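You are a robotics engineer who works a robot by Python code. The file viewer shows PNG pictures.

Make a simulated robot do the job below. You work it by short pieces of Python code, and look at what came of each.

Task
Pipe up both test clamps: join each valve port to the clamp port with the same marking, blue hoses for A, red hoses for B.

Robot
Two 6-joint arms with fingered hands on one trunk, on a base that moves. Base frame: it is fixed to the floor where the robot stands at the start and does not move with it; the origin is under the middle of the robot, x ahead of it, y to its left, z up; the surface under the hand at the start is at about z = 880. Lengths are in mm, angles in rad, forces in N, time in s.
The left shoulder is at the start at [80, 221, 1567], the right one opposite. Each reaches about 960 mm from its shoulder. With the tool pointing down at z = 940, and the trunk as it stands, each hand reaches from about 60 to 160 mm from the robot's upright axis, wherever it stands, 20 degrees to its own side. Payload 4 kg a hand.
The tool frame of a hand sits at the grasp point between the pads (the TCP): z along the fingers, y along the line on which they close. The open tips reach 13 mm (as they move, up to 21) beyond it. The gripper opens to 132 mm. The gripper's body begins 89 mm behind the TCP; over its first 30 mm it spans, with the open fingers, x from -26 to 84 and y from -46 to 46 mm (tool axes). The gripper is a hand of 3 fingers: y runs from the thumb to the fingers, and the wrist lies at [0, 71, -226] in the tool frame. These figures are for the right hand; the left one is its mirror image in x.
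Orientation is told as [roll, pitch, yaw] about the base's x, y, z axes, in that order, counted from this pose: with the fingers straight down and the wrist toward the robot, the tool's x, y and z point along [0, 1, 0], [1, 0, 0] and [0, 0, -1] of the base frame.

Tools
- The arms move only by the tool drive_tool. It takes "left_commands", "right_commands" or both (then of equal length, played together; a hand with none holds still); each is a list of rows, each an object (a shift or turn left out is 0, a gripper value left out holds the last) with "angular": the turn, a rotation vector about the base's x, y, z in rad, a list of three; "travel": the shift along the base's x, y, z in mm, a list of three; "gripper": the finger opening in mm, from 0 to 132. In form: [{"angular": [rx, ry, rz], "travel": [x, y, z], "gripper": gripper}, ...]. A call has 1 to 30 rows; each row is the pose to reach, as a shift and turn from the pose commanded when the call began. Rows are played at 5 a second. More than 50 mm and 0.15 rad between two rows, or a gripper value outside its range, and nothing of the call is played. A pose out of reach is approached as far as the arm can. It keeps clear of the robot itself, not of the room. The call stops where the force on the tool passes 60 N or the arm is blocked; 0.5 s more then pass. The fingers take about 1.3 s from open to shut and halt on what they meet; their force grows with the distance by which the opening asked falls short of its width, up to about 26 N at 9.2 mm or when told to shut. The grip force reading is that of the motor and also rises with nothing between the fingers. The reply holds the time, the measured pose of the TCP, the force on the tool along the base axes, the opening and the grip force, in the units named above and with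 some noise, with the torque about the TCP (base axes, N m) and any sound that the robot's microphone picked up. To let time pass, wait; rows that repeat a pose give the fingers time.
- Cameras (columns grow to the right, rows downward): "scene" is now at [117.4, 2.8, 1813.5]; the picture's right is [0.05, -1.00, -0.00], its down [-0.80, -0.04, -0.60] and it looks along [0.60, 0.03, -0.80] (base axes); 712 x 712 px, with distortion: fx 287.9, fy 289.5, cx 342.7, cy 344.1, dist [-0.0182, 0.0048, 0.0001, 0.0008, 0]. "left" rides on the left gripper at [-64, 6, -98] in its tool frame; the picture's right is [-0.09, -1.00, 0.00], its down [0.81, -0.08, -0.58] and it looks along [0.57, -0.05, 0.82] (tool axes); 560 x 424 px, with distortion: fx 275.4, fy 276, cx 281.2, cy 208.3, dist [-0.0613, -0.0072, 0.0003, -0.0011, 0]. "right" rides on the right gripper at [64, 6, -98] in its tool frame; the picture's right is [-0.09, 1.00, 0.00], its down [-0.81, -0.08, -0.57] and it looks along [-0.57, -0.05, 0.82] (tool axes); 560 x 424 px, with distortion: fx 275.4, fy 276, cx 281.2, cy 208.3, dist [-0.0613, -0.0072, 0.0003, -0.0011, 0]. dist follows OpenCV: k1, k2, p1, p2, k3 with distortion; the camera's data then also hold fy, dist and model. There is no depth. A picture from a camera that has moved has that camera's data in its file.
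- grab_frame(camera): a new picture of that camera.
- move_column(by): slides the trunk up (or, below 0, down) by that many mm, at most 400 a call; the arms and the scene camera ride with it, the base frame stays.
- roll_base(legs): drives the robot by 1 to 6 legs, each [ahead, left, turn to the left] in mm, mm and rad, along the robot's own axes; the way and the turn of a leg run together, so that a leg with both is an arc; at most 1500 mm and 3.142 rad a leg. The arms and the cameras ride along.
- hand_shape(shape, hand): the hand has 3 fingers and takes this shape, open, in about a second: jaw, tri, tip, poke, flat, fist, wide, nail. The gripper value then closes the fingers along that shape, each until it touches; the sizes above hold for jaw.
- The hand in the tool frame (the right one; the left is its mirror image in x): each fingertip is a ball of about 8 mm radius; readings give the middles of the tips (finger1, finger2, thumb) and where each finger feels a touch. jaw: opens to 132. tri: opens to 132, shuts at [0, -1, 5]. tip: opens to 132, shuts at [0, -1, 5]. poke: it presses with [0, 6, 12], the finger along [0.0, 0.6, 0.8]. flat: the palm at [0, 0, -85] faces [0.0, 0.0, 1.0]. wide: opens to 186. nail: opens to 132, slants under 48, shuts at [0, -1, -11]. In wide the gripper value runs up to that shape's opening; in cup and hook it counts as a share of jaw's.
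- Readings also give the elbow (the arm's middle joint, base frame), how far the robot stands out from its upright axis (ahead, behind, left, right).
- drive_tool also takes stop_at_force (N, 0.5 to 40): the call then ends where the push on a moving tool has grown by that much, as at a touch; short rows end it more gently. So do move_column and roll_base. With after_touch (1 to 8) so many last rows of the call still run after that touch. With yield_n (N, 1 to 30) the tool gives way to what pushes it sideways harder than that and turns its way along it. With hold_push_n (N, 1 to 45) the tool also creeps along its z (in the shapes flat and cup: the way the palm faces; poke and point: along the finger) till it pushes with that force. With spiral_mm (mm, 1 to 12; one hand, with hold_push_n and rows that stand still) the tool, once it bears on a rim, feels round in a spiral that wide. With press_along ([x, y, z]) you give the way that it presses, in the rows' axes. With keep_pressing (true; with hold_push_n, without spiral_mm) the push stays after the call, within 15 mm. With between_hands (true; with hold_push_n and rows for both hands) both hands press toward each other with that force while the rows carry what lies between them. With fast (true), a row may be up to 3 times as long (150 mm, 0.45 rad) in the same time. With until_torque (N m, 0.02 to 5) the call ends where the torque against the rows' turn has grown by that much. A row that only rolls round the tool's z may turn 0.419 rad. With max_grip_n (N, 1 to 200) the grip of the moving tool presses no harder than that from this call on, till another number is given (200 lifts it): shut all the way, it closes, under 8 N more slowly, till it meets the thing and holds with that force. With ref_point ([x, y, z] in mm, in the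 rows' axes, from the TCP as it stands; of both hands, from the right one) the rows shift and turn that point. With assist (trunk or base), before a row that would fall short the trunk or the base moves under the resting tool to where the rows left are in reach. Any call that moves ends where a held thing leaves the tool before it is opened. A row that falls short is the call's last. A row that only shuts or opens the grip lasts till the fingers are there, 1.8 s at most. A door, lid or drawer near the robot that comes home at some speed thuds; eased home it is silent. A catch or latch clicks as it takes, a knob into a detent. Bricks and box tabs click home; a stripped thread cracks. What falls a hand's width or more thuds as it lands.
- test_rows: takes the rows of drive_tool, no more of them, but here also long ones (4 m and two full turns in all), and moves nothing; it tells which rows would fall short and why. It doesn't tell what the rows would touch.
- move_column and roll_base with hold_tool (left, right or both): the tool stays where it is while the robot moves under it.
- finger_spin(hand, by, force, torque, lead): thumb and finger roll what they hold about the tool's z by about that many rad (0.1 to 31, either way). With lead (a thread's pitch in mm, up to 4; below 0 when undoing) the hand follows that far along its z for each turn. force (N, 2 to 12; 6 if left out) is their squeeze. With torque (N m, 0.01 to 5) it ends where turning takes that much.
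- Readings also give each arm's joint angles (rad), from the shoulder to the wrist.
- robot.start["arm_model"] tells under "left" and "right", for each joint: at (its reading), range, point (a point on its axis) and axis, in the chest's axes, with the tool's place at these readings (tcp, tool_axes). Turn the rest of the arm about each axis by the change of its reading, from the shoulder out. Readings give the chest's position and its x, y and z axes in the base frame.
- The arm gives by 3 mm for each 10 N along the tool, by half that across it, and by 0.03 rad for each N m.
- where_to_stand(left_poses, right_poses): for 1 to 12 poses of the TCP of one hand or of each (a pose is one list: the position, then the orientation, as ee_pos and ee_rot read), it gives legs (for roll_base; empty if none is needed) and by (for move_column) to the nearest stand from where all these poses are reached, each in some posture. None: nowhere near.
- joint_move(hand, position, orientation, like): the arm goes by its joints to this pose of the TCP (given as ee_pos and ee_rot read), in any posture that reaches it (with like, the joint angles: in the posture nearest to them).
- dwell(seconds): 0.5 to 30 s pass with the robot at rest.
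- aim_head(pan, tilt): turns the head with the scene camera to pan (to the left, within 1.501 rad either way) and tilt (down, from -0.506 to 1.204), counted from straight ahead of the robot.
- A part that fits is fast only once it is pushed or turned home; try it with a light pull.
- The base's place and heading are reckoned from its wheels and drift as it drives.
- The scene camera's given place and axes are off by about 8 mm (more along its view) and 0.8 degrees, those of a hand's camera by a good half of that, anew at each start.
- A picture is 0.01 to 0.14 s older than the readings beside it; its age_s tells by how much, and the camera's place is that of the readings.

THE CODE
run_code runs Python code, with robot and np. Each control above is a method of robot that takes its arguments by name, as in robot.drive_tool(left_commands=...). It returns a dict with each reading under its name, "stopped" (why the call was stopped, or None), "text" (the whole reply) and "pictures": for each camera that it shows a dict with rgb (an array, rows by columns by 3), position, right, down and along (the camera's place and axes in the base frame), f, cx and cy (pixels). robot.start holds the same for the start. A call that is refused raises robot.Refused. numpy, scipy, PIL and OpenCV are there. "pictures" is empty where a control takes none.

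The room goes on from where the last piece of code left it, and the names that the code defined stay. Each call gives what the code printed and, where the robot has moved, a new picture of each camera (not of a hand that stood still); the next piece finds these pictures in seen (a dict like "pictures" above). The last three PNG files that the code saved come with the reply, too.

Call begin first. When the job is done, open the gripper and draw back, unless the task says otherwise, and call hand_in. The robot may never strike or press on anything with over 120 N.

Request:
begin()

```text
The code runs in /workdir/runs/start0.
clock: 0.0
left_ee_pos: [620.7, 115.8, 985.7]
left_ee_rot: [0.0, 0.002, 0.001]
left_contact_force: [-0.4, 0.2, -0.1]
left_wrist_torque: [-0.01, 0.0, 0.0]
left_finger_gap: 131.9
left_grip_force: 0.2
left_shape: jaw
left_fingertips: [[-11.2, 74.3, 5.9], [12.0, 73.9, 5.2], [-0.3, -74.4, 3.9]]
left_joint angles: [-0.169, 0.787, 0.0, 0.552, 0.12, -2.026, 0.183]
left_elbow: [368.3, 170.3, 1330.2]
right_ee_pos: [621.0, -331.2, 984.3]
right_ee_rot: [-0.001, 0.001, 0.0]
right_contact_force: [0.2, 0.7, -0.2]
right_wrist_torque: [0.01, -0.01, 0.03]
right_finger_gap: 131.8
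right_grip_force: 0.1
right_shape: jaw
right_fingertips: [[12.2, 74.4, 4.7], [-11.9, 74.3, 5.2], [0.1, -74.5, 4.7]]
right_joint angles: [0.18, 0.785, 0.0, 0.555, -0.127, -2.026, -0.195]
right_elbow: [368.6, -275.9, 1326.4]
trunk travel left (down, up): [-819.0, 21.0]
robot x, y, heading: [0.7, 1.8, -0.003]
stands out: [752.0, 290.0, 303.0, 377.0]
chest position: [6.3, -0.3, 1567.3]
chest axes: [[1.0, 0.0, -0.0038], [0.0, 1.0, 0.0006], [0.0038, -0.0006, 1.0]]
head pan, tilt: [0.049, 0.922]
at 0 s; pictures: scene, right, left
```

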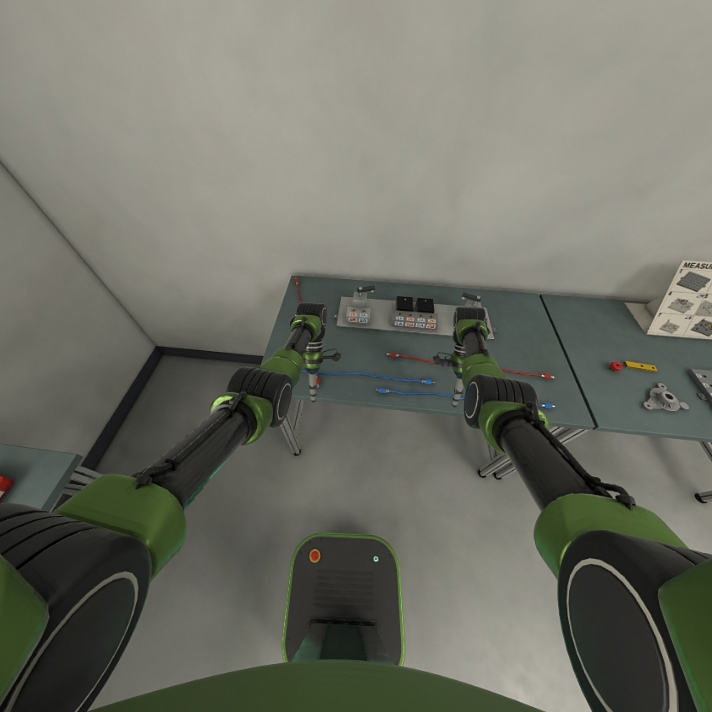

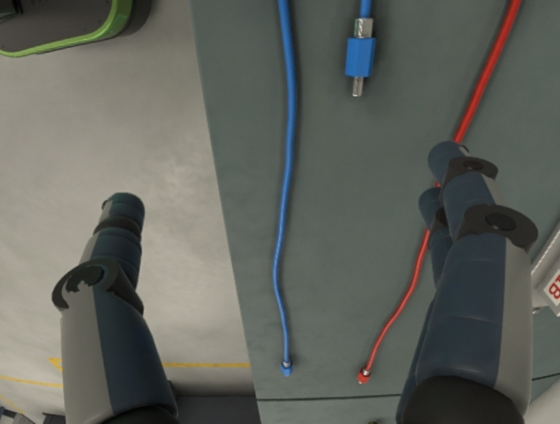

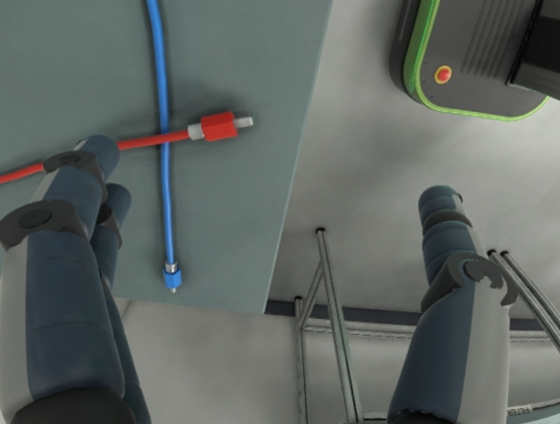

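```python
from PIL import Image
import cv2, json
print(robot.start.keys())
p=robot.start['pictures']['scene']
print({k:v for k,v in p.items() if k!='rgb'})
print(robot.start['arm_model'])
def crop(rgb,x0,y0,x1,y1,s,name):
    im=Image.fromarray(np.asarray(rgb).astype(np.uint8)).crop((x0,y0,x1,y1))
    im=im.resize((int((x1-x0)*s),int((y1-y0)*s)),Image.BICUBIC); im.save(name)
crop(p['rgb'],250,250,620,450,4,'a.png')
```

```text
dict_keys(['stopped', 'text', 'clock', 'left_ee_pos', 'left_ee_rot', 'left_contact_force', 'left_wrist_torque', 'left_finger_gap', 'left_grip_force', 'left_shape', 'left_fingertips', 'left_joint angles', 'left_elbow', 'right_ee_pos', 'right_ee_rot', 'right_contact_force', 'right_wrist_torque', 'right_finger_gap', 'right_grip_force', 'right_shape', 'right_fingertips', 'right_joint angles', 'right_elbow', 'trunk travel left (down, up)', 'robot x, y, heading', 'stands out', 'chest position', 'chest axes', 'head pan, tilt', 'pictures', 'arm_model'])
{'position': array([ 117.4,    2.8, 1813.5]), 'right': array([ 4.860e-02, -9.988e-01, -8.000e-04]), 'down': array([-0.7977, -0.0383, -0.6019]), 'along': array([ 0.6012,  0.0299, -0.7986]), 'f': 287.9, 'cx': 342.7, 'cy': 344.1, 'fy': 289.5, 'dist': array([-0.0182,  0.0048,  0.0001,  0.0008,  0.    ]), 'model': 'radial', 'age_s': 0.038}
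{'left': {'at': [-0.16965, 0.78679, 0.0, 0.5524, 0.1206, -2.02563, 0.18378], 'range': [[-1.8675, 1.8675], [-1.15192, 2.16421], [0.0, 0.0], [0.03491, 2.56563], [-2.86234, 2.86234], [-2.00713, 2.00713], [-3.00197, 3.00197]], 'point': [[73.7, 221.8, 103.9], [74.1, 221.8, 0.3], [152.9, 208.3, -78.8], [363.1, 172.3, -236.5], [459.8, 155.7, -298.2], [683.1, 117.5, -350.7], [638.4, 117.5, -404.5]], 'axis': [[-0.0038, 0.0006, 1.0], [-0.1688, -0.9856, 0.0], [0.0, 0.0, 0.0], [-0.1688, -0.9856, 0.0], [-0.9602, 0.1644, 0.2258], [-0.1408, -0.9831, 0.1172], [0.6386, 0.0003, 0.7696]], 'slides': [False, False, False, False, False, False, False], 'tcp': [613.6, 117.4, -576.7], 'tool_axes': [[0.0001, 1.0, -0.0005], [1.0, -0.0001, 0.0055], [0.0055, -0.0005, -1.0]]}, 'right': {'at': [0.17942, 0.78627, 0.0, 0.55501, -0.12758, -2.02563, -0.19478], 'range': [[-1.8675, 1.8675], [-1.15192, 2.16421], [0.0, 0.0], [0.03491, 2.56563], [-2.86234, 2.86234], [-2.00713, 2.00713], [-3.00197, 3.00197]], 'point': [[73.7, -219.8, 104.2], [74.1, -219.9, 0.6], [152.7, -234.1, -78.6], [362.5, -272.2, -236.4], [459.1, -289.7, -297.9], [682.1, -330.2, -350.0], [637.4, -330.2, -403.9]], 'axis': [[0.0038, -0.0006, -1.0], [-0.1785, -0.9839, -0.0001], [0.0, 0.0, 0.0], [-0.1785, -0.9839, -0.0001], [0.959, -0.174, -0.2239], [-0.149, -0.981, 0.124], [-0.638, -0.0004, -0.77]], 'slides': [False, False, False, False, False, False, False], 'tcp': [612.8, -330.3, -576.0], 'tool_axes': [[0.0, 1.0, -0.0006], [1.0, 0.0, 0.0062], [0.0062, -0.0006, -1.0]]}}
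at 0 s; pictures: a.png
```

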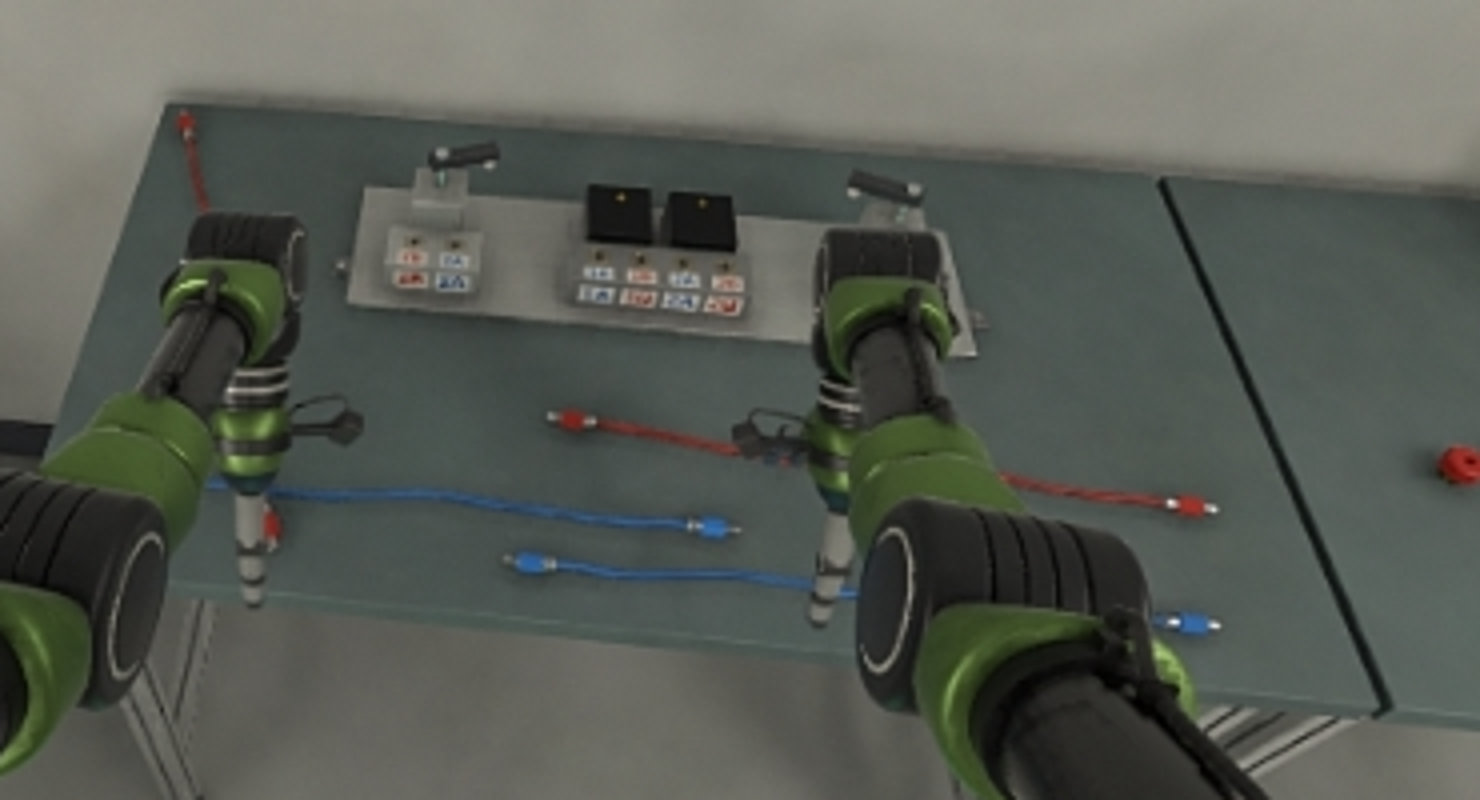

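```python
from scipy.spatial.transform import Rotation as Rot
np.set_printoptions(precision=3,suppress=True,linewidth=150)
def KD(p): return np.array([[p['f'],0,p['cx']],[0,p.get('fy',p['f']),p['cy']],[0,0,1.]]), np.array(p.get('dist',[0]*5),float)
def camR(p): return np.array([p['right'],p['down'],p['along']],float).T
def ray(p,u,v):
    K,D=KD(p); x=cv2.undistortPoints(np.array([[[u,v]]],float),K,D)[0,0]
    d=camR(p)@np.array([x[0],x[1],1]); return np.array(p['position'],float),d/np.linalg.norm(d)
def onz(p,u,v,z=880):
    o,d=ray(p,u,v); return o+d*(z-o[2])/d[2]
def proj(p,X):
    K,D=KD(p); Xc=(np.atleast_2d(np.array(X,float))-p['position'])@camR(p)
    return cv2.projectPoints(Xc,np.zeros(3),np.zeros(3),K,D)[0][:,0].squeeze()
def tri(obs):
    A=np.zeros((3,3));b=np.zeros(3);rs=[]
    for p,u,v in obs:
        o,d=ray(p,u,v);M=np.eye(3)-np.outer(d,d);A+=M;b+=M@o;rs.append((o,M))
    X=np.linalg.solve(A,b); return X,[round(float(np.linalg.norm(M@(X-o))),1) for o,M in rs]
S0=robot.start['pictures']
p=S0['scene']
for n,(u,v,z) in dict(c1B=(414,242,930),c1A=(456,245,930),v1A=(599,256,930),v1B=(641,260,930),v2A=(683,264,930),v2B=(725,268,930),
  r1=(185,123,888),r2a=(573,420,888),r2b=(1190,507,888),b1=(712,527,888),b2a=(532,563,888),b2b=(1192,624,888),
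  t1=(168,104,880),t2=(1162,180,880),t3=(1388,712,880),t4=(170,590,880),pl1=(365,188,885),pl2=(348,305,885),pl3=(977,355,885)).items():
    print(n,onz(p,250+u/4,250+v/4,z))
print(onz(S0['left'],217,126,888),onz(S0['left'],173,279,888),onz(S0['right'],360,57,888),onz(S0['right'],287,368,888),onz(S0['right'],364,376,888))
print(tri([(p,250+712/4,250+527/4),(S0['right'],360,57)]))
```

```text
c1B [960.739  -0.981 930.   ]
c1A [958.55  -45.166 930.   ]
v1A [ 950.121 -194.17   930.   ]
v1B [ 946.603 -237.433  930.   ]
v2A [ 943.111 -280.482  930.   ]
v2B [ 939.646 -323.325  930.   ]
r1 [1184.042  280.175  888.   ]
r2a [ 770.556 -162.76   888.   ]
r2b [ 699.296 -732.889  888.   ]
b1 [ 657.308 -283.468  888.   ]
b2a [ 612.714 -117.185  888.   ]
b2b [ 580.033 -690.252  888.   ]
t1 [1227.228  308.778  880.   ]
t2 [1151.114 -874.163  880.   ]
t3 [ 510.586 -832.042  880.   ]
t4 [574.454 205.254 880.   ]
pl1 [1085.906   57.386  885.   ]
pl2 [909.284  66.258 885.   ]
pl3 [ 873.66  -582.902  885.   ]
[667.358 120.948 888.   ] [721.668 291.499 888.   ] [ 675.759 -291.979  888.   ] [ 596.852 -700.88   888.   ] [ 717.586 -743.621  888.   ]
(array([ 688.265, -299.045,  835.556]), [0.7, 0.7])
at 0 s; pictures: none, as the robot has not moved
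```

```python
from scipy.optimize import least_squares
R0=np.array([[0,1,0],[1,0,0],[0,0,-1.]]).T
def e2R(e): return Rot.from_euler('xyz',e).as_matrix()@R0
def R2e(R): return Rot.from_matrix(R@R0.T).as_euler('xyz')
def rv(v): return Rot.from_rotvec(v).as_matrix()
def unit(v): v=np.array(v,float); return v/np.linalg.norm(v)
def Rzy(z,y):
    z=unit(z); y=np.array(y,float); y=unit(y-z*(y@z)); return np.array([np.cross(y,z),y,z]).T
AM=robot.start['arm_model']
JI=[0,1,3,4,5,6]
def fk_chest(h,q,pts=False):
    m=AM[h]; R=np.eye(3); t=np.zeros(3); P=[]
    for i in range(7):
        pt=np.array(m['point'][i]); P.append(R@pt+t)
        if i==2: continue
        Ri=rv(unit(m['axis'][i])*(q[i]-m['at'][i]))
        t=t+R@(pt-Ri@pt); R=R@Ri
    T=np.array(m['tool_axes']).T
    U,_,Vt=np.linalg.svd(T); T=U@Vt
    if pts: return R@np.array(m['tcp'])+t,R@T,np.array(P)
    return R@np.array(m['tcp'])+t,R@T
last=dict(robot.start)
def chest(r=None):
    r=r or last
    return np.array(r['chest position'],float),np.array(r['chest axes'],float).T
def fk(h,q,ch=None):
    c,C=ch or chest(); p,R,P=fk_chest(h,q,True); return c+C@p,C@R,c+P@C.T
for h in ('left','right'):
    print(fk(h,last[h+'_joint angles']))
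def ik(h,p,R,ch=None,q0=None,n=12,seed=0):
    c,C=ch or chest(); pl=C.T@(np.array(p)-c); Rl=C.T@R
    rg=np.array(AM[h]['range'])[JI]; rng=np.random.default_rng(seed); sols=[]
    def f(x):
        q=np.zeros(7);q[JI]=x;pp,RR=fk_chest(h,q)
        return np.r_[pp-pl,300*Rot.from_matrix(RR@Rl.T).as_rotvec()]
    for k in range(n):
        if k==0 and q0 is not None: x0=np.clip(np.array(q0)[JI],rg[:,0]+1e-3,rg[:,1]-1e-3)
        else:
            x0=rng.uniform(rg[:,0],rg[:,1]); x0[:3]=[0,0.5,1.0]
        s=least_squares(f,x0,bounds=(rg[:,0],rg[:,1]),max_nfev=40)
        if np.linalg.norm(s.fun)<1 and not any(np.abs(s.x-o[JI]).max()<0.05 for o in sols):
            q=np.zeros(7);q[JI]=s.x;sols.append(q)
    return sols
import time
t=time.time()
print(ik('right',[620,-331,985],e2R([0,-0.3,0])),time.time()-t)
for (u,v) in [(345,533),(295,453),(482,477),(500,477)]:
    print(onz(S0['scene'],u,v,0),onz(S0['scene'],u,v,250))
```

```text
(array([617.701, 117.881, 988.37 ]), array([[ 0.   ,  1.   ,  0.001],
       [ 1.   , -0.   ,  0.   ],
       [ 0.   ,  0.001, -1.   ]]), array([[  80.395,  221.438, 1671.053],
       [  80.401,  221.5  , 1567.451],
       [ 158.926,  208.096, 1488.061],
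       [ 368.583,  172.321, 1329.585],
       [ 465.047,  155.822, 1267.489],
       [ 688.162,  117.801, 1214.075],
       [ 643.234,  117.847, 1160.465]]))
(array([ 616.061, -330.263,  988.094]), array([[ 0.001,  1.   ,  0.001],
       [ 1.   , -0.001,  0.001],
       [ 0.001,  0.001, -1.   ]]), array([[  80.396, -220.163, 1671.088],
       [  80.402, -220.2  , 1567.486],
       [ 158.594, -234.38 , 1487.878],
       [ 367.574, -272.471, 1328.988],
       [ 463.852, -289.975, 1266.985],
       [ 686.563, -330.561, 1213.724],
       [ 641.577, -330.45 , 1160.062]]))
[array([ 0.202,  0.488,  0.   ,  1.099, -0.085, -1.976, -0.22 ])] 0.7954576015472412
[235.159  -1.677   0.   ] [218.925  -1.06  250.   ]
[633.934 323.899   0.   ] [562.727 279.634 250.   ]
[ 549.03  -794.953    0.   ] [ 489.528 -684.979  250.   ]
[ 553.615 -901.218   -0.   ] [ 493.481 -776.595  250.   ]
at 0 s; pictures: none, as the robot has not moved
```

```python
def upd(r):
    global last
    for k,v in r.items():
        if k!='pictures': last[k]=v
    return r
def pose(h): return np.array(last[h+'_ee_pos'],float),e2R(last[h+'_ee_rot'])
def rows_to(h,p,R=None,n=None,step=40,astep=0.13,grip=None):
    p0,Ra=pose(h); R=Ra if R is None else R; p=p0 if p is None else np.array(p,float)
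    w=Rot.from_matrix(R@Ra.T).as_rotvec(); d=p-p0
    m=max(1,int(np.ceil(np.linalg.norm(d)/step)),int(np.ceil(np.linalg.norm(w)/astep)))
    if n=='count': return m
    n=n or m; rows=[]
    for i in range(1,n+1):
        r={'travel':(d*i/n).tolist(),'angular':(w*i/n).tolist()}
        if grip is not None: r['gripper']=grip
        rows.append(r)
    return rows
def st(h=None):
    for hh in ([h] if h else ['left','right']):
        print(hh,'pos',np.array(last[hh+'_ee_pos']),'rot',np.array(last[hh+'_ee_rot']),'F',last[hh+'_contact_force'],'T',last[hh+'_wrist_torque'],'gap',last[hh+'_finger_gap'],'gf',last[hh+'_grip_force'],'q',last[hh+'_joint angles'])
def tail(r):
    L=[l for l in r['text'].split('\n') if not any(l.startswith(k) for k in ('left_ee','right_ee','left_contact','right_contact','left_wrist','right_wrist','left_finger_gap','right_finger_gap','left_grip_force','right_grip_force','left_shape','right_shape','left_fingertips','right_fingertips','left_joint','right_joint','left_elbow','right_elbow','trunk travel','robot x','stands out','chest','head pan','clock'))]
    s=' | '.join(l for l in L if l.strip())
    if r.get('stopped') or s: print('  >>',r.get('stopped'),'|',s)
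def go(h,p=None,R=None,step=40,astep=0.13,grip=None,hold=0,**kw):
    rows=rows_to(h,p,R,step=step,astep=astep,grip=grip); rows+= [rows[-1]]*hold
    r=upd(robot.drive_tool(**{h+'_commands':rows},**kw)); tail(r); return r
def go2(pl,Rl,pr,Rr,step=40,astep=0.13,**kw):
    n=max(rows_to('left',pl,Rl,'count',step,astep),rows_to('right',pr,Rr,'count',step,astep))
    r=upd(robot.drive_tool(left_commands=rows_to('left',pl,Rl,n),right_commands=rows_to('right',pr,Rr,n),**kw)); tail(r); return r
s=0.7071
RR=Rzy([s,0,-s],[0,-1,0]); RL=Rzy([s,0,-s],[0,1,0])
print(RR,RL)
print(ik('right',[720,-330,1130],RR,n=6)); print(ik('left',[720,120,1130],RL,n=6))
print(robot.test_rows(left_commands=rows_to('left',[720,120,1130],RL,16),right_commands=rows_to('right',[720,-330,1130],RR,16))['text'])
```

```text
[[ 0.707  0.     0.707]
 [ 0.    -1.     0.   ]
 [ 0.707  0.    -0.707]] [[-0.707  0.     0.707]
 [ 0.     1.     0.   ]
 [-0.707  0.    -0.707]]
[array([ 0.359,  0.377,  0.   ,  1.469, -2.217,  1.448, -2.152]), array([ 0.36 ,  0.378,  0.   ,  1.469,  0.925, -1.448,  0.99 ])]
[array([-0.064,  0.292,  0.   ,  1.595, -2.424,  1.176, -1.838]), array([-0.064,  0.292,  0.   ,  1.595,  0.717, -1.176,  1.304])]
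left hand would fall short: row 1, 2, 3, 4, 5, 6 (row 1: joint 5 at its end (1 is at the shoulder); short by 8.0 mm and 0.087 rad; another posture of the arm reaches the last pose; with assist the robot looks for a place from which the rows are in reach)
right hand would fall short: row 1, 2, 3, 4, 5, 6, 7, 8, 9, 10, 11, 12, 13, 14, 15 (row 1: joint 5 at its end (1 is at the shoulder); short by 6.0 mm and 0.052 rad; another posture of the arm reaches the last pose; with assist the robot looks for a place from which the rows are in reach)
left fingertips at the last pose, as now bent (base frame): [[730.0, 195.0, 1136.0], [713.0, 195.0, 1119.0], [721.0, 46.0, 1128.0]]
right fingertips at the last pose, as now bent (base frame): [[729.0, -403.0, 1138.0], [712.0, -403.0, 1121.0], [720.0, -254.0, 1130.0]]
at 0 s; pictures: scene
```

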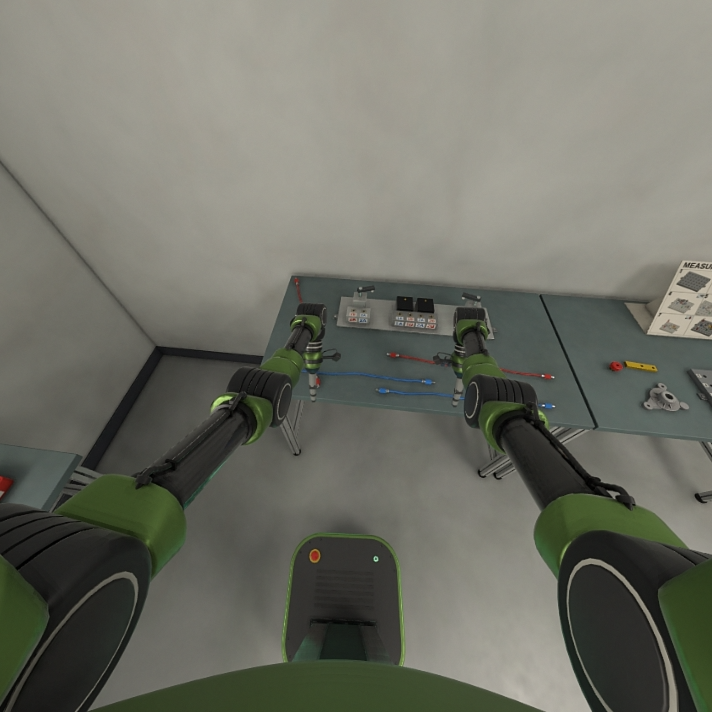

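```python
Rm=e2R([0,-0.785,0])
rl=rows_to('left',[720,120,1130],Rm,8); rr=rows_to('right',[720,-330,1130],Rm,8)
t=robot.test_rows(left_commands=rl,right_commands=rr)['text']; print(t)
if 'short' not in t or 'no row' in t or 'none' in t:
    go2([720,120,1130],Rm,[720,-330,1130],Rm); st()
    t=robot.test_rows(left_commands=rows_to('left',[720,120,1130],RL),right_commands=rows_to('right',[720,-330,1130],RR))['text']; print(t)
```

```text
left hand would fall short: row 1, 2, 3, 4, 5, 6, 7, 8 (row 1: joint 5 at its end (1 is at the shoulder); short by 19.0 mm and 0.087 rad; another posture of the arm reaches the last pose; with assist the robot looks for a place from which the rows are in reach)
right hand would fall short: row 1, 2, 3, 4, 5, 6, 7, 8 (row 1: joint 5 at its end (1 is at the shoulder); short by 20.0 mm and 0.087 rad; another posture of the arm reaches the last pose; with assist the robot looks for a place from which the rows are in reach)
left fingertips at the last pose, as now bent (base frame): [[774.0, 109.0, 1180.0], [774.0, 133.0, 1180.0], [668.0, 121.0, 1075.0]]
right fingertips at the last pose, as now bent (base frame): [[773.0, -317.0, 1182.0], [773.0, -341.0, 1182.0], [667.0, -329.0, 1077.0]]
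at 0 s; pictures: scene
```

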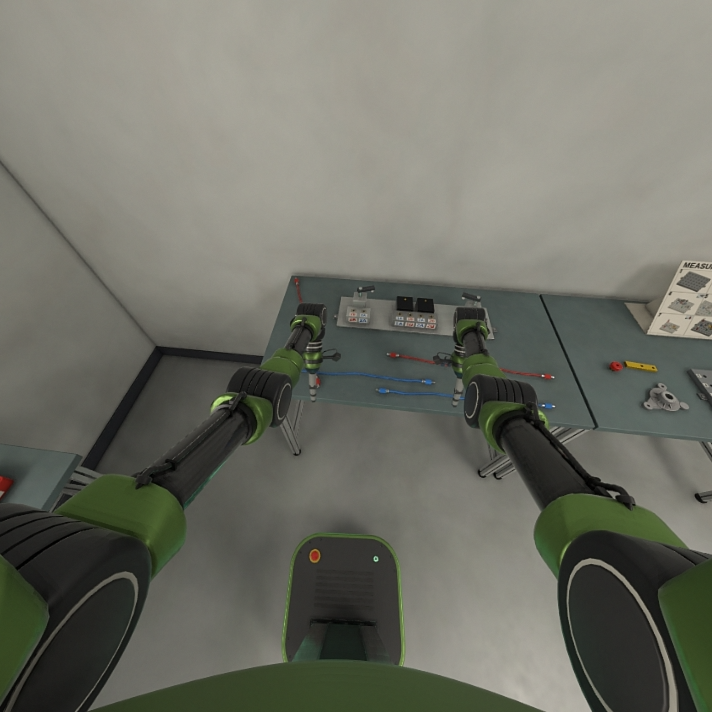

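```python
def ik_loc(h,p,R,q0,ch=None):
    c,C=ch or chest(); pl=C.T@(np.array(p)-c); Rl=C.T@R
    q=np.array(q0,float)
    def f(q):
        pp,RR=fk_chest(h,q); return np.r_[pp-pl,300*Rot.from_matrix(RR@Rl.T).as_rotvec()]
    for it in range(30):
        e=f(q)
        if np.linalg.norm(e)<0.05: break
        J=np.zeros((6,6))
        for k,j in enumerate(JI):
            qq=q.copy();qq[j]+=1e-5;J[:,k]=(f(qq)-e)/1e-5
        dq=-np.linalg.solve(J.T@J+4*np.eye(6),J.T@e); m=np.abs(dq).max()
        if m>0.3: dq*=0.3/m
        q[JI]+=dq
    return q,np.linalg.norm(f(q))
def margin(h,q):
    rg=np.array(AM[h]['range'])[JI]; return np.minimum(q[JI]-rg[:,0],rg[:,1]-q[JI]).min()
def follow(h,way,q0=None,start=None,ch=None,verbose=True):
    q=np.array(last[h+'_joint angles'] if q0 is None else q0,float); p0,Ra=start or pose(h); out=[]
    for (p,R) in way:
        p=np.array(p,float); w=Rot.from_matrix(R@Ra.T).as_rotvec(); n=max(1,int(max(np.linalg.norm(p-p0)/50,np.linalg.norm(w)/0.15))+1)
        mm=9;me=0;ms=0
        for i in range(1,n+1):
            qn,e=ik_loc(h,p0+(p-p0)*i/n,rv(w*i/n)@Ra,q,ch); ms=max(ms,np.abs(qn-q).max()); q=qn; mm=min(mm,margin(h,q)); me=max(me,e)
        if verbose: print(h,p,'q',q,'margin %.2f err %.1f maxstep %.2f'%(mm,me,ms))
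        out.append((q.copy(),mm,me,ms)); p0,Ra=p,R
    return out
_=follow('right',[([621,-331,990],e2R([0,0,-0.8])),([621,-331,1020],e2R([0,0,-1.57])),([720,-330,1130],RR)])
_=follow('left',[([621,116,990],e2R([0,0,0.8])),([621,116,1020],e2R([0,0,1.57])),([720,120,1130],RL)])
```

```text
right [ 621. -331.  990.] q [ 0.267  0.75   0.     0.627  0.363 -1.977  0.573] margin 0.02 err 0.0 maxstep 0.15
right [ 621. -331. 1020.] q [ 0.324  0.545  0.     1.076  0.679 -1.816  1.35 ] margin 0.03 err 0.0 maxstep 0.13
right [ 720. -330. 1130.] q [ 0.36   0.378  0.     1.469  0.925 -1.448  0.99 ] margin 0.23 err 0.0 maxstep 0.12
left [621. 116. 990.] q [-0.093  0.649  0.     0.81   0.555 -1.891  0.953] margin 0.02 err 0.0 maxstep 0.13
left [ 621.  116. 1020.] q [-0.064  0.451  0.     1.227  0.697 -1.613  1.689] margin 0.15 err 0.0 maxstep 0.13
left [ 720.  120. 1130.] q [-0.064  0.292  0.     1.595  0.717 -1.176  1.304] margin 0.44 err 0.0 maxstep 0.11
at 0 s; pictures: none, as the robot has not moved
```

```python
go2([621,116,990],e2R([0,0,0.8]),[621,-331,990],e2R([0,0,-0.8]))
go2([621,116,1020],e2R([0,0,1.57]),[621,-331,1020],e2R([0,0,-1.57]))
go2([720,120,1130],RL,[720,-330,1130],RR); st()
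```

```text
>> None | left joints allow a turn about the tool's z of: [0.349, -1.92] | right joints allow a turn about the tool's z of: [2.443, 0.0]
  >> None | left joints allow a turn about the tool's z of: [0.698, -1.222] | right joints allow a turn about the tool's z of: [1.571, -0.349]
  >> None | left joints allow a turn about the tool's z of: [4.712, -1.047] | right joints allow a turn about the tool's z of: [1.571, -4.189]
left pos [ 720.4  119.1 1131.5] rot [-0.783  0.     1.567] F [0.1, -0.2, 1.0] T [-0.05, 0.03, 0.03] gap 131.9 gf 0.1 q [-0.061, 0.284, 0.0, 1.616, 0.717, -1.19, 1.309]
right pos [ 719.2 -329.3 1130. ] rot [ 0.777 -0.005 -1.575] F [0.2, 1.2, 0.4] T [-0.02, 0.0, -0.02] gap 131.8 gf 0.0 q [0.354, 0.37, 0.0, 1.492, 0.913, -1.454, 1.007]
at 7 s; pictures: scene, right, left
```

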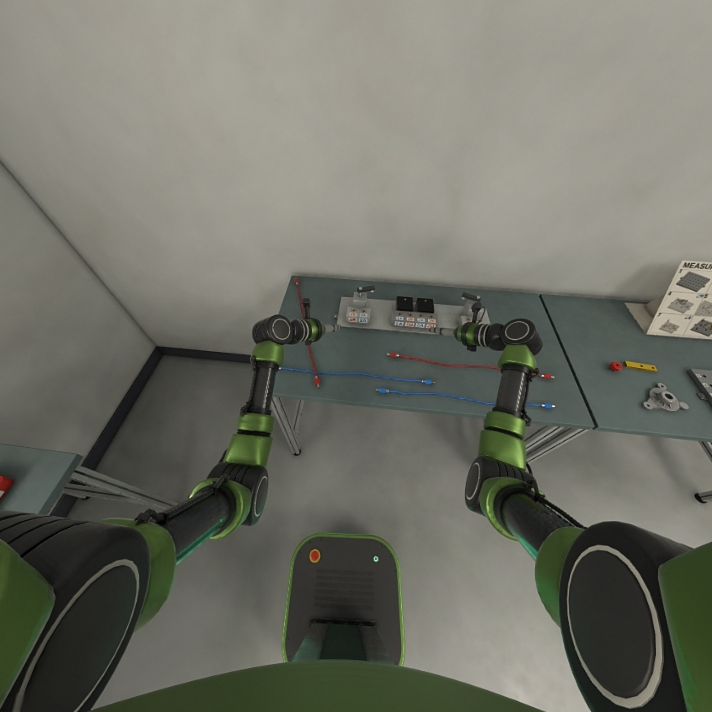

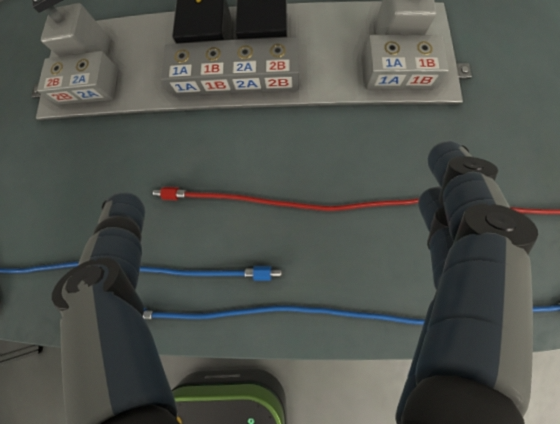

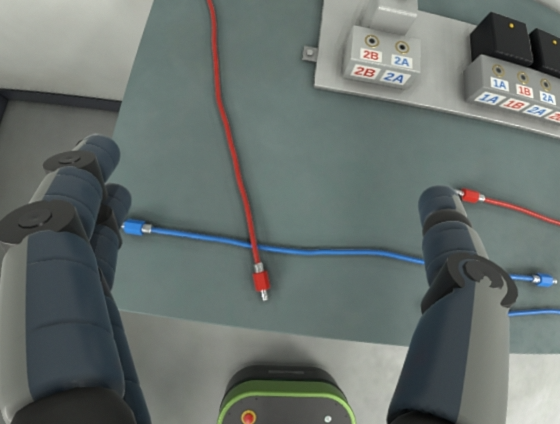

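```python
V1={k:seen[k] for k in seen}
crop(V1['right']['rgb'],20,0,480,130,3.2,'a.png')
crop(V1['left']['rgb'],290,0,560,130,4,'b.png')
crop(V1['right']['rgb'],130,170,330,330,6,'c.png')
```

```text
at 7 s; pictures: a.png, b.png, c.png
```

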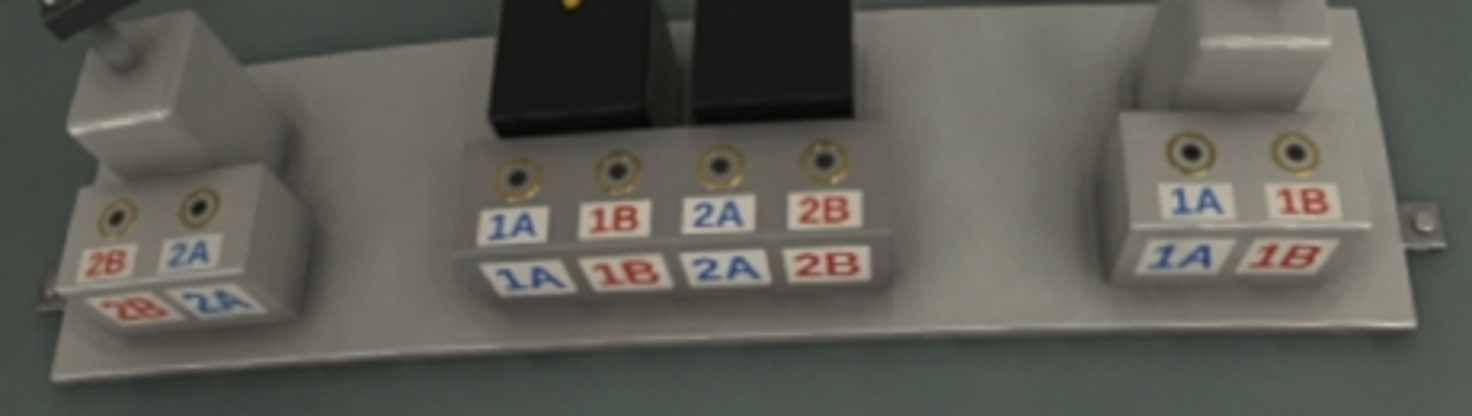

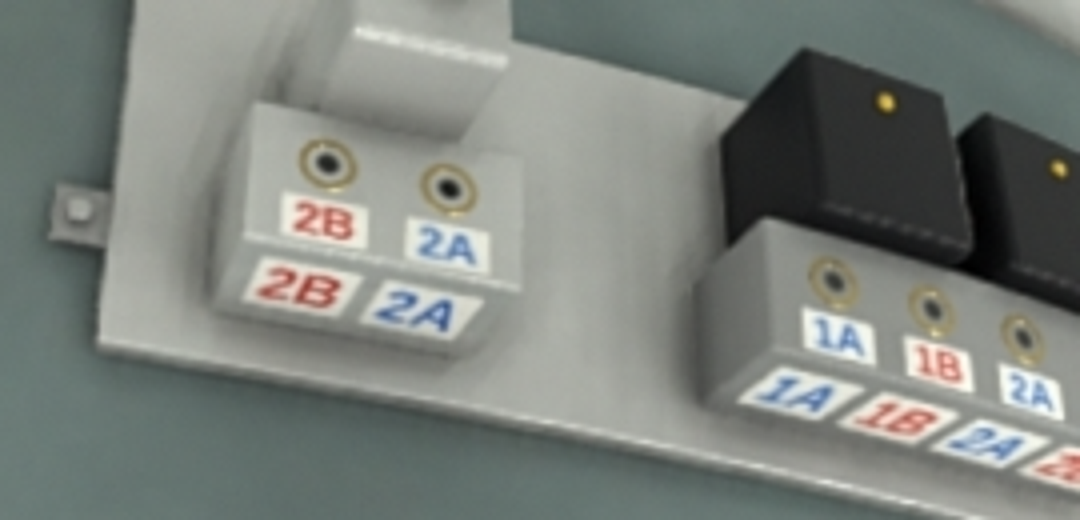

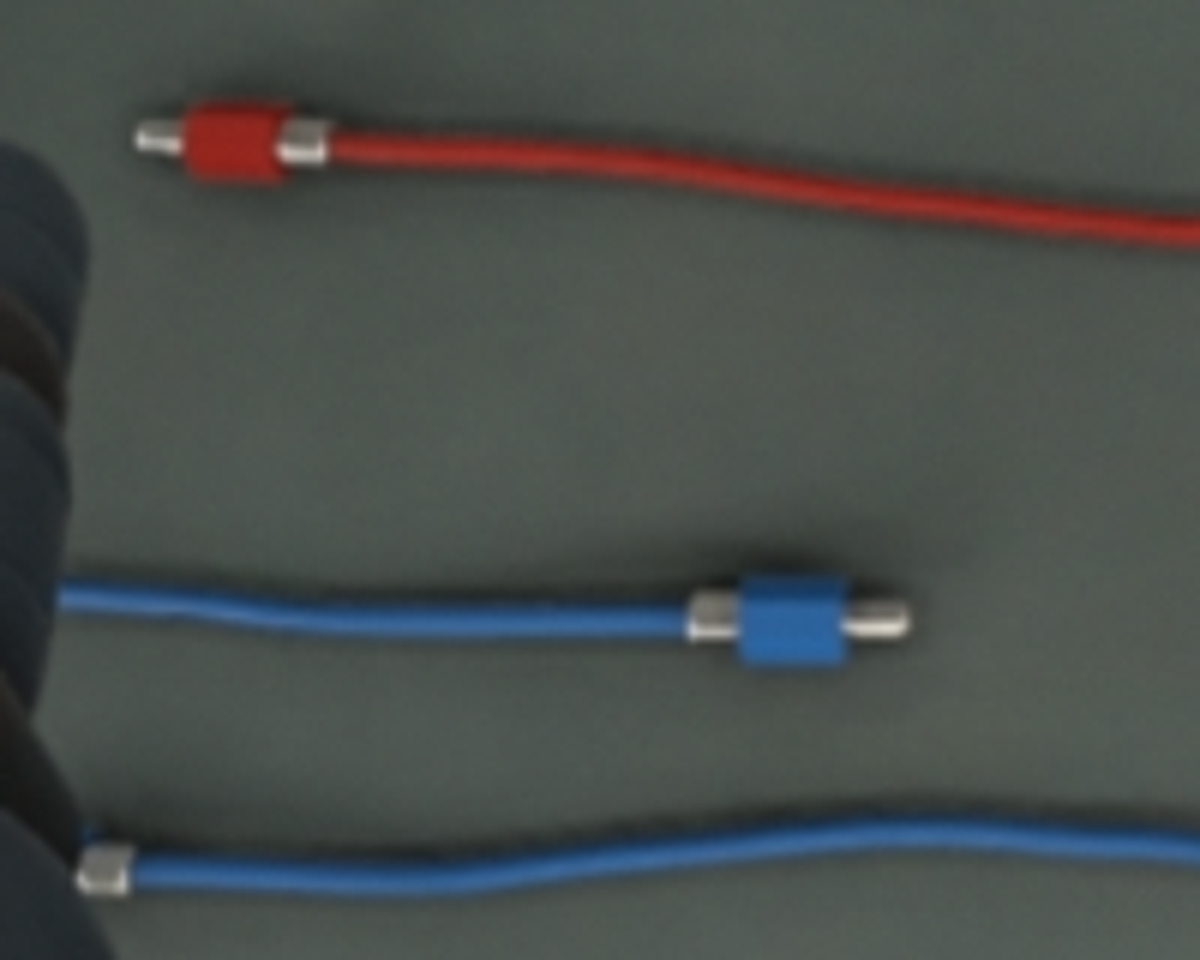

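```python
Rr={'c2B':(117,217),'c2A':(198,207),'v1A':(517,178),'v1B':(618,171),'v2A':(720,165),'v2B':(824,160),'c1A':(1191,152),'c1B':(1296,153)}
Ll={'c2B':(328,163),'c2A':(449,188),'v1A':(833,281),'v1B':(932,310),'v2A':(1024,338)}
for k in Rr:
    o=[(V1['right'],20+Rr[k][0]/3.2-.5,Rr[k][1]/3.2-.5)]
    if k in Ll:
        o.append((V1['left'],290+Ll[k][0]/4-.5,Ll[k][1]/4-.5)); print(k,tri(o))
    else: print(k,onz(*o[0],932))
print(tri([(V1['right'],262,273),(V1['left'],545,281)]),tri([(V1['right'],169,193.5),(V1['left'],472,196)]))
r=upd(robot.roll_base(legs=[[0,-200,0]])); tail(r); print(last['robot x, y, heading']); st()
```

```text
c2B (array([991.313,  -2.163, 927.612]), [5.0, 5.0])
c2A (array([987.745, -45.91 , 927.937]), [5.0, 5.0])
v1A (array([ 976.804, -197.692,  927.499]), [4.8, 4.8])
v1B (array([ 973.589, -242.026,  927.408]), [4.5, 4.5])
v2A (array([ 970.208, -285.734,  927.948]), [4.5, 4.5])
v2B [ 957.892 -329.501  932.   ]
c1A [ 947.184 -477.206  932.   ]
c1B [ 943.868 -519.91   932.   ]
(array([ 677.32 , -288.007,  889.467]), [1.8, 1.8]) (array([ 792.341, -166.808,  890.438]), [3.7, 3.7])
[3.0, -204.1, -0.002]
left pos [ 719.8  -86.1 1130.7] rot [-0.783 -0.002  1.572] F [0.1, -0.1, 0.1] T [0.02, 0.03, 0.04] gap 131.9 gf 0.0 q [-0.061, 0.286, 0.0, 1.614, 0.719, -1.189, 1.309]
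right pos [ 720.8 -534.1 1130.9] rot [ 0.782 -0.001 -1.572] F [0.7, -0.2, 0.9] T [0.0, -0.01, -0.03] gap 131.8 gf 0.1 q [0.356, 0.368, 0.0, 1.492, 0.916, -1.452, 1.005]
at 9 s; pictures: scene, right, left
```

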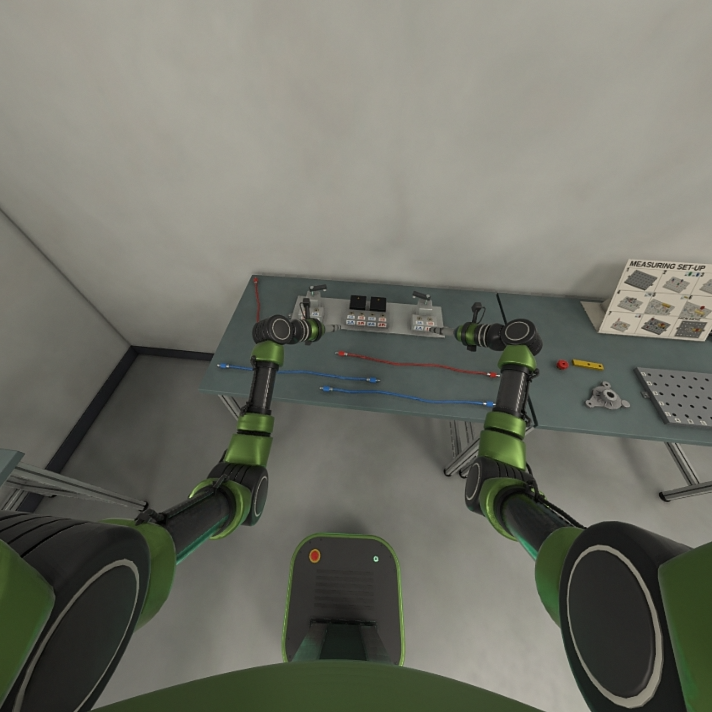

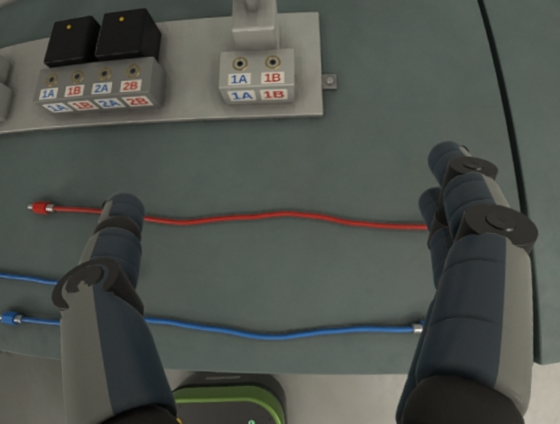

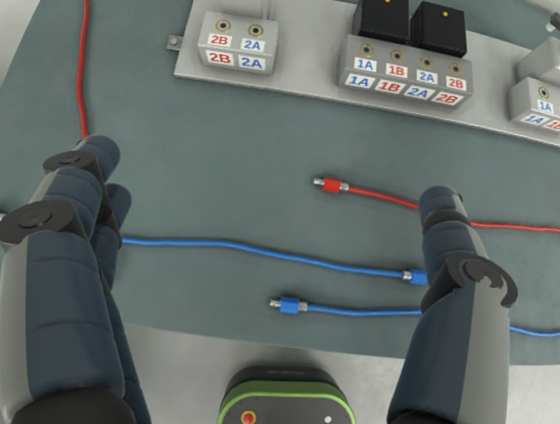

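```python
V2=dict(seen)
def grip(h,g,n=1,**kw):
    r=upd(robot.drive_tool(**{h+'_commands':[{'gripper':g}]*n},**kw)); tail(r); return r
ims=[]
for sh in ['jaw','tri','tip','nail']:
    r=upd(robot.hand_shape(shape=sh,hand='right')); print(sh,last['right_fingertips'])
    for g in [40,16,0]:
        r=grip('right',g,2); print('  ',g,last['right_fingertips'],last['right_finger_gap'])
        if g==16: ims.append(r['pictures']['right']['rgb'])
Image.fromarray(np.vstack([np.hstack(ims[:2]),np.hstack(ims[2:])]).astype(np.uint8)).save('a.png')
```

```text
jaw [[12.2, 74.4, 4.7], [-11.9, 74.3, 5.2], [0.1, -74.5, 4.7]]
  >> None | left_mean force: [-0.16, 0.11, 0.08] | right_mean force: [0.0, -0.06, 0.01] | right joints allow a turn about the tool's z of: [1.571, -4.189]
   40 [[12.7, 28.0, 4.7], [-12.1, 28.1, 5.2], [0.1, -30.1, 4.1]] 39.1
  >> None | left_mean force: [0.05, -0.12, -0.08] | right_mean force: [-0.09, -0.01, 0.17] | right joints allow a turn about the tool's z of: [1.571, -4.189]
   16 [[11.1, 14.1, 5.1], [-12.3, 14.3, 5.5], [0.1, -14.8, 3.6]] 15.7
Traceback (most recent call last):
  File "code10", line 10, in <module>
    if g==16: ims.append(r['pictures']['right']['rgb'])
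                         ~~~~~~~~~~~~~^^^^^^^^^
KeyError: 'right'
at 14 s; pictures: scene, right
```

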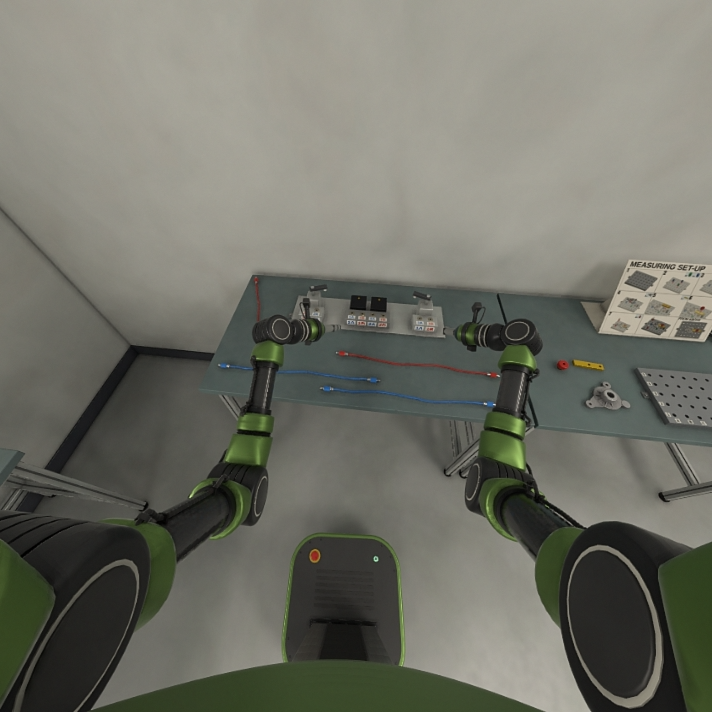

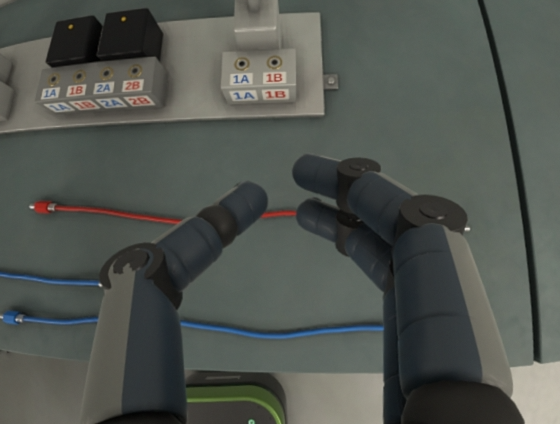

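```python
def tail(r):
    L=[l for l in r['text'].split('\n') if not any(l.startswith(k) for k in ('left_ee','right_ee','left_contact','right_contact','left_wrist','right_wrist','left_finger_gap','right_finger_gap','left_grip_force','right_grip_force','left_shape','right_shape','left_fingertips','right_fingertips','left_joint','right_joint','left_elbow','right_elbow','trunk travel','robot x','stands out','chest','head pan','clock','left joints allow','right joints allow'))]
    s=' | '.join(l for l in L if l.strip())
    if r.get('stopped') or s: print('  >>',r.get('stopped'),'|',s)
def snap(c):
    r=robot.grab_frame(camera=c); return r['pictures'][c]
ims=[snap('right')['rgb']]
for sh in ['tri','tip','nail']:
    r=upd(robot.hand_shape(shape=sh,hand='right')); print(sh,last['right_fingertips'])
    for g in [40,16]:
        r=grip('right',g,1); print('  ',g,last['right_fingertips'],last['right_finger_gap'])
        if g==16: ims.append(snap('right')['rgb'])
Image.fromarray(np.vstack([np.hstack(ims[:2]),np.hstack(ims[2:])]).astype(np.uint8)).save('a.png')
```

```text
tri [[12.1, 72.6, 6.0], [-12.2, 73.1, 5.7], [0.2, -74.3, 5.4]]
  >> None | left_mean force: [-0.04, 0.07, -0.08] | right_mean force: [0.13, -0.05, 0.1]
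   40 [[12.2, 27.7, 4.7], [-12.0, 27.2, 4.3], [-0.3, -27.9, 3.9]] 38.9
  >> None | left_mean force: [0.15, 0.11, 0.11] | right_mean force: [0.31, -0.01, 0.18]
   16 [[12.1, 14.9, 4.7], [-11.9, 15.1, 4.4], [-0.1, -16.2, 4.6]] 16.3
tip [[11.3, 71.5, 5.9], [-11.1, 72.1, 6.4], [0.6, -73.1, 5.2]]
  >> None | left_mean force: [-0.09, -0.09, -0.14] | right_mean force: [0.02, 0.15, 0.0]
   40 [[12.2, 28.0, 5.3], [-11.7, 28.1, 4.5], [0.3, -29.6, 4.3]] 41.0
  >> None | left_mean force: [-0.08, -0.14, 0.16] | right_mean force: [0.0, 0.07, -0.06]
   16 [[12.1, 14.3, 3.8], [-12.3, 14.8, 3.8], [-0.2, -13.9, 2.6]] 16.7
nail [[11.8, 71.9, 5.0], [-12.0, 72.1, 6.1], [-0.6, -73.7, 5.1]]
  >> None | left_mean force: [0.02, 0.09, -0.08] | right_mean force: [-0.05, -0.05, 0.06]
   40 [[12.0, 28.1, -11.6], [-11.5, 27.8, -11.4], [-0.5, -27.9, -12.6]] 39.3
  >> None | left_mean force: [-0.12, 0.1, 0.06] | right_mean force: [0.11, -0.06, 0.09]
   16 [[12.1, 16.4, -10.7], [-11.2, 16.3, -11.7], [0.2, -17.3, -11.9]] 16.1
at 28 s; pictures: scene, a.png
```

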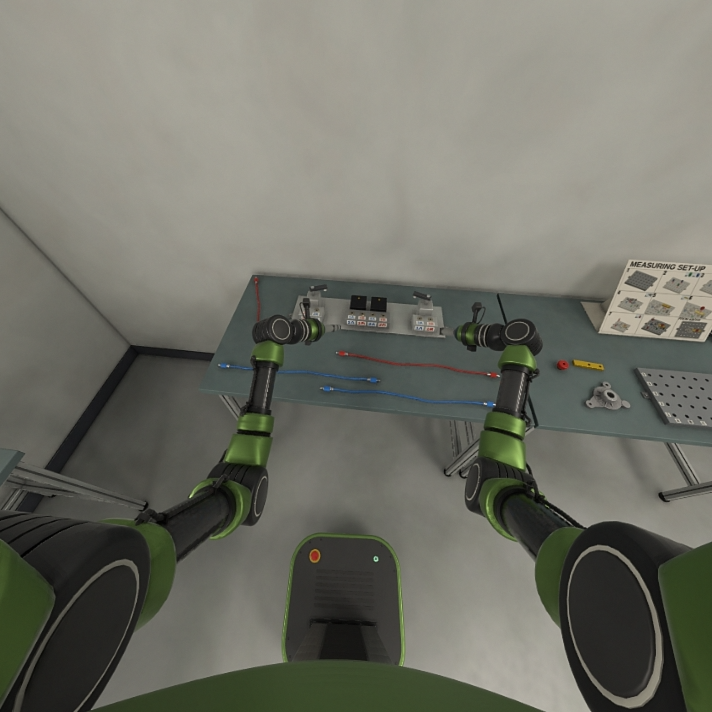

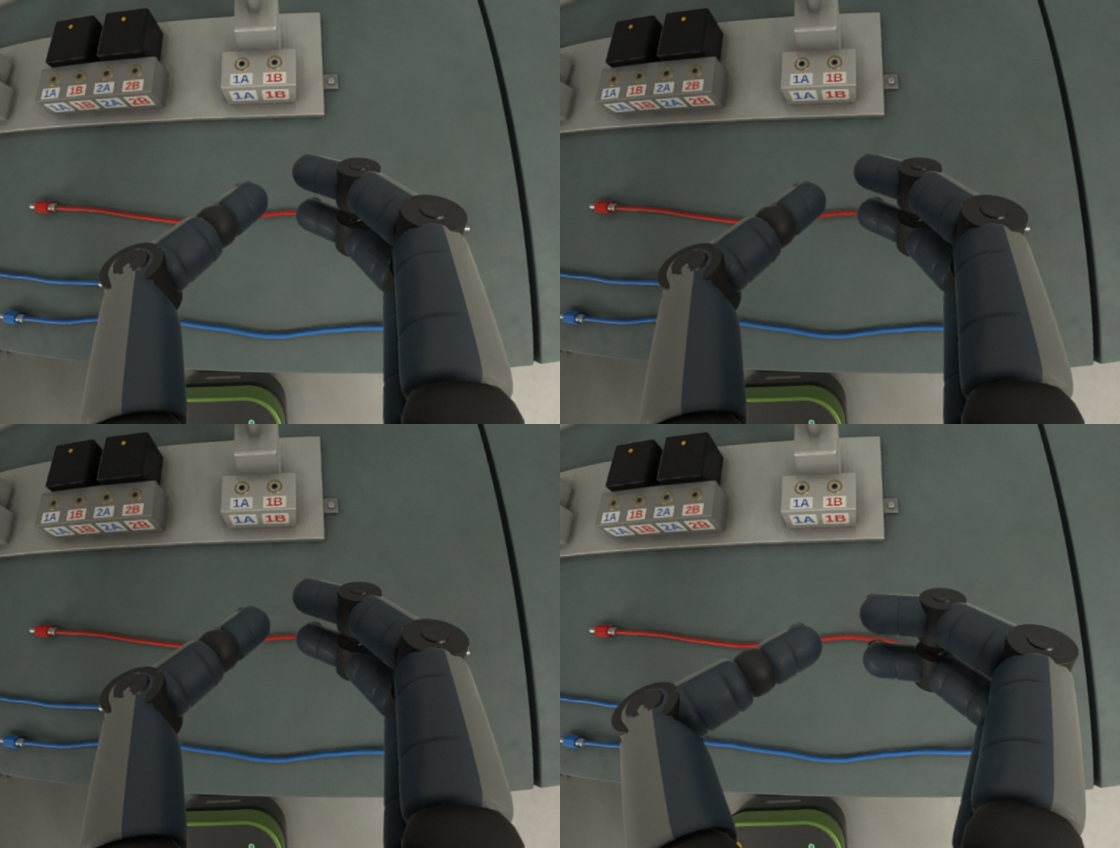

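```python
upd(robot.hand_shape(shape='jaw',hand='right'))
pr=snap('right'); pt,Rt=pose('right')
def onplane_tool(p,u,v,pt,Rt,x):
    o,d=ray(p,u,v); o=Rt.T@(o-pt); d=Rt.T@d; return o+d*(x-o[0])/d[0]
for n,(u,v,x) in dict(tt=(248,200,0),tj2=(218,224,0),tj1=(140,280,0),tb=(135,420,0),tout=(98,290,0),ft=(311,171,12),fj2=(358,180,12),fj1=(433,228,12),fb=(455,400,12),fout=(468,228,12),f2t=(314,215,-12)).items():
    print(n,onplane_tool(pr,u,v,pt,Rt,x))
print(Rt.T@(pr['position']-pt), camR(pr).T@Rt)
r=upd(robot.roll_base(legs=[[200,0,0]])); tail(r); print(last['robot x, y, heading']); st()
```

```text
tt [ -0.    -14.09   -0.223]
tj2 [  0.    -24.301 -15.532]
tj1 [  0.    -44.807 -41.737]
tb [ -0.    -30.263 -80.281]
tout [ -0.    -57.627 -45.109]
ft [12.    13.142 -1.411]
fj2 [ 12.     29.413 -11.249]
fj1 [ 12.     43.751 -40.533]
fb [ 12.     29.429 -82.733]
fout [ 12.     53.183 -41.708]
f2t [-12.     14.027   1.592]
[ 63.368   5.974 -98.699] [[-0.093  0.996 -0.001]
 [-0.814 -0.076 -0.575]
 [-0.573 -0.052  0.818]]
[196.8, -206.4, 0.006]
left pos [ 918.1  -81.2 1132.1] rot [-0.783  0.     1.574] F [0.1, 0.9, -0.2] T [0.02, 0.0, 0.02] gap 131.9 gf 0.2 q [-0.061, 0.284, 0.0, 1.614, 0.719, -1.189, 1.309]
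right pos [ 919.1 -531.2 1131.5] rot [ 0.782 -0.005 -1.569] F [0.3, -0.4, -0.3] T [-0.02, -0.02, -0.01] gap 132.4 gf 0.0 q [0.356, 0.367, 0.0, 1.499, 0.916, -1.454, 1.007]
at 32 s; pictures: scene, right, left
```

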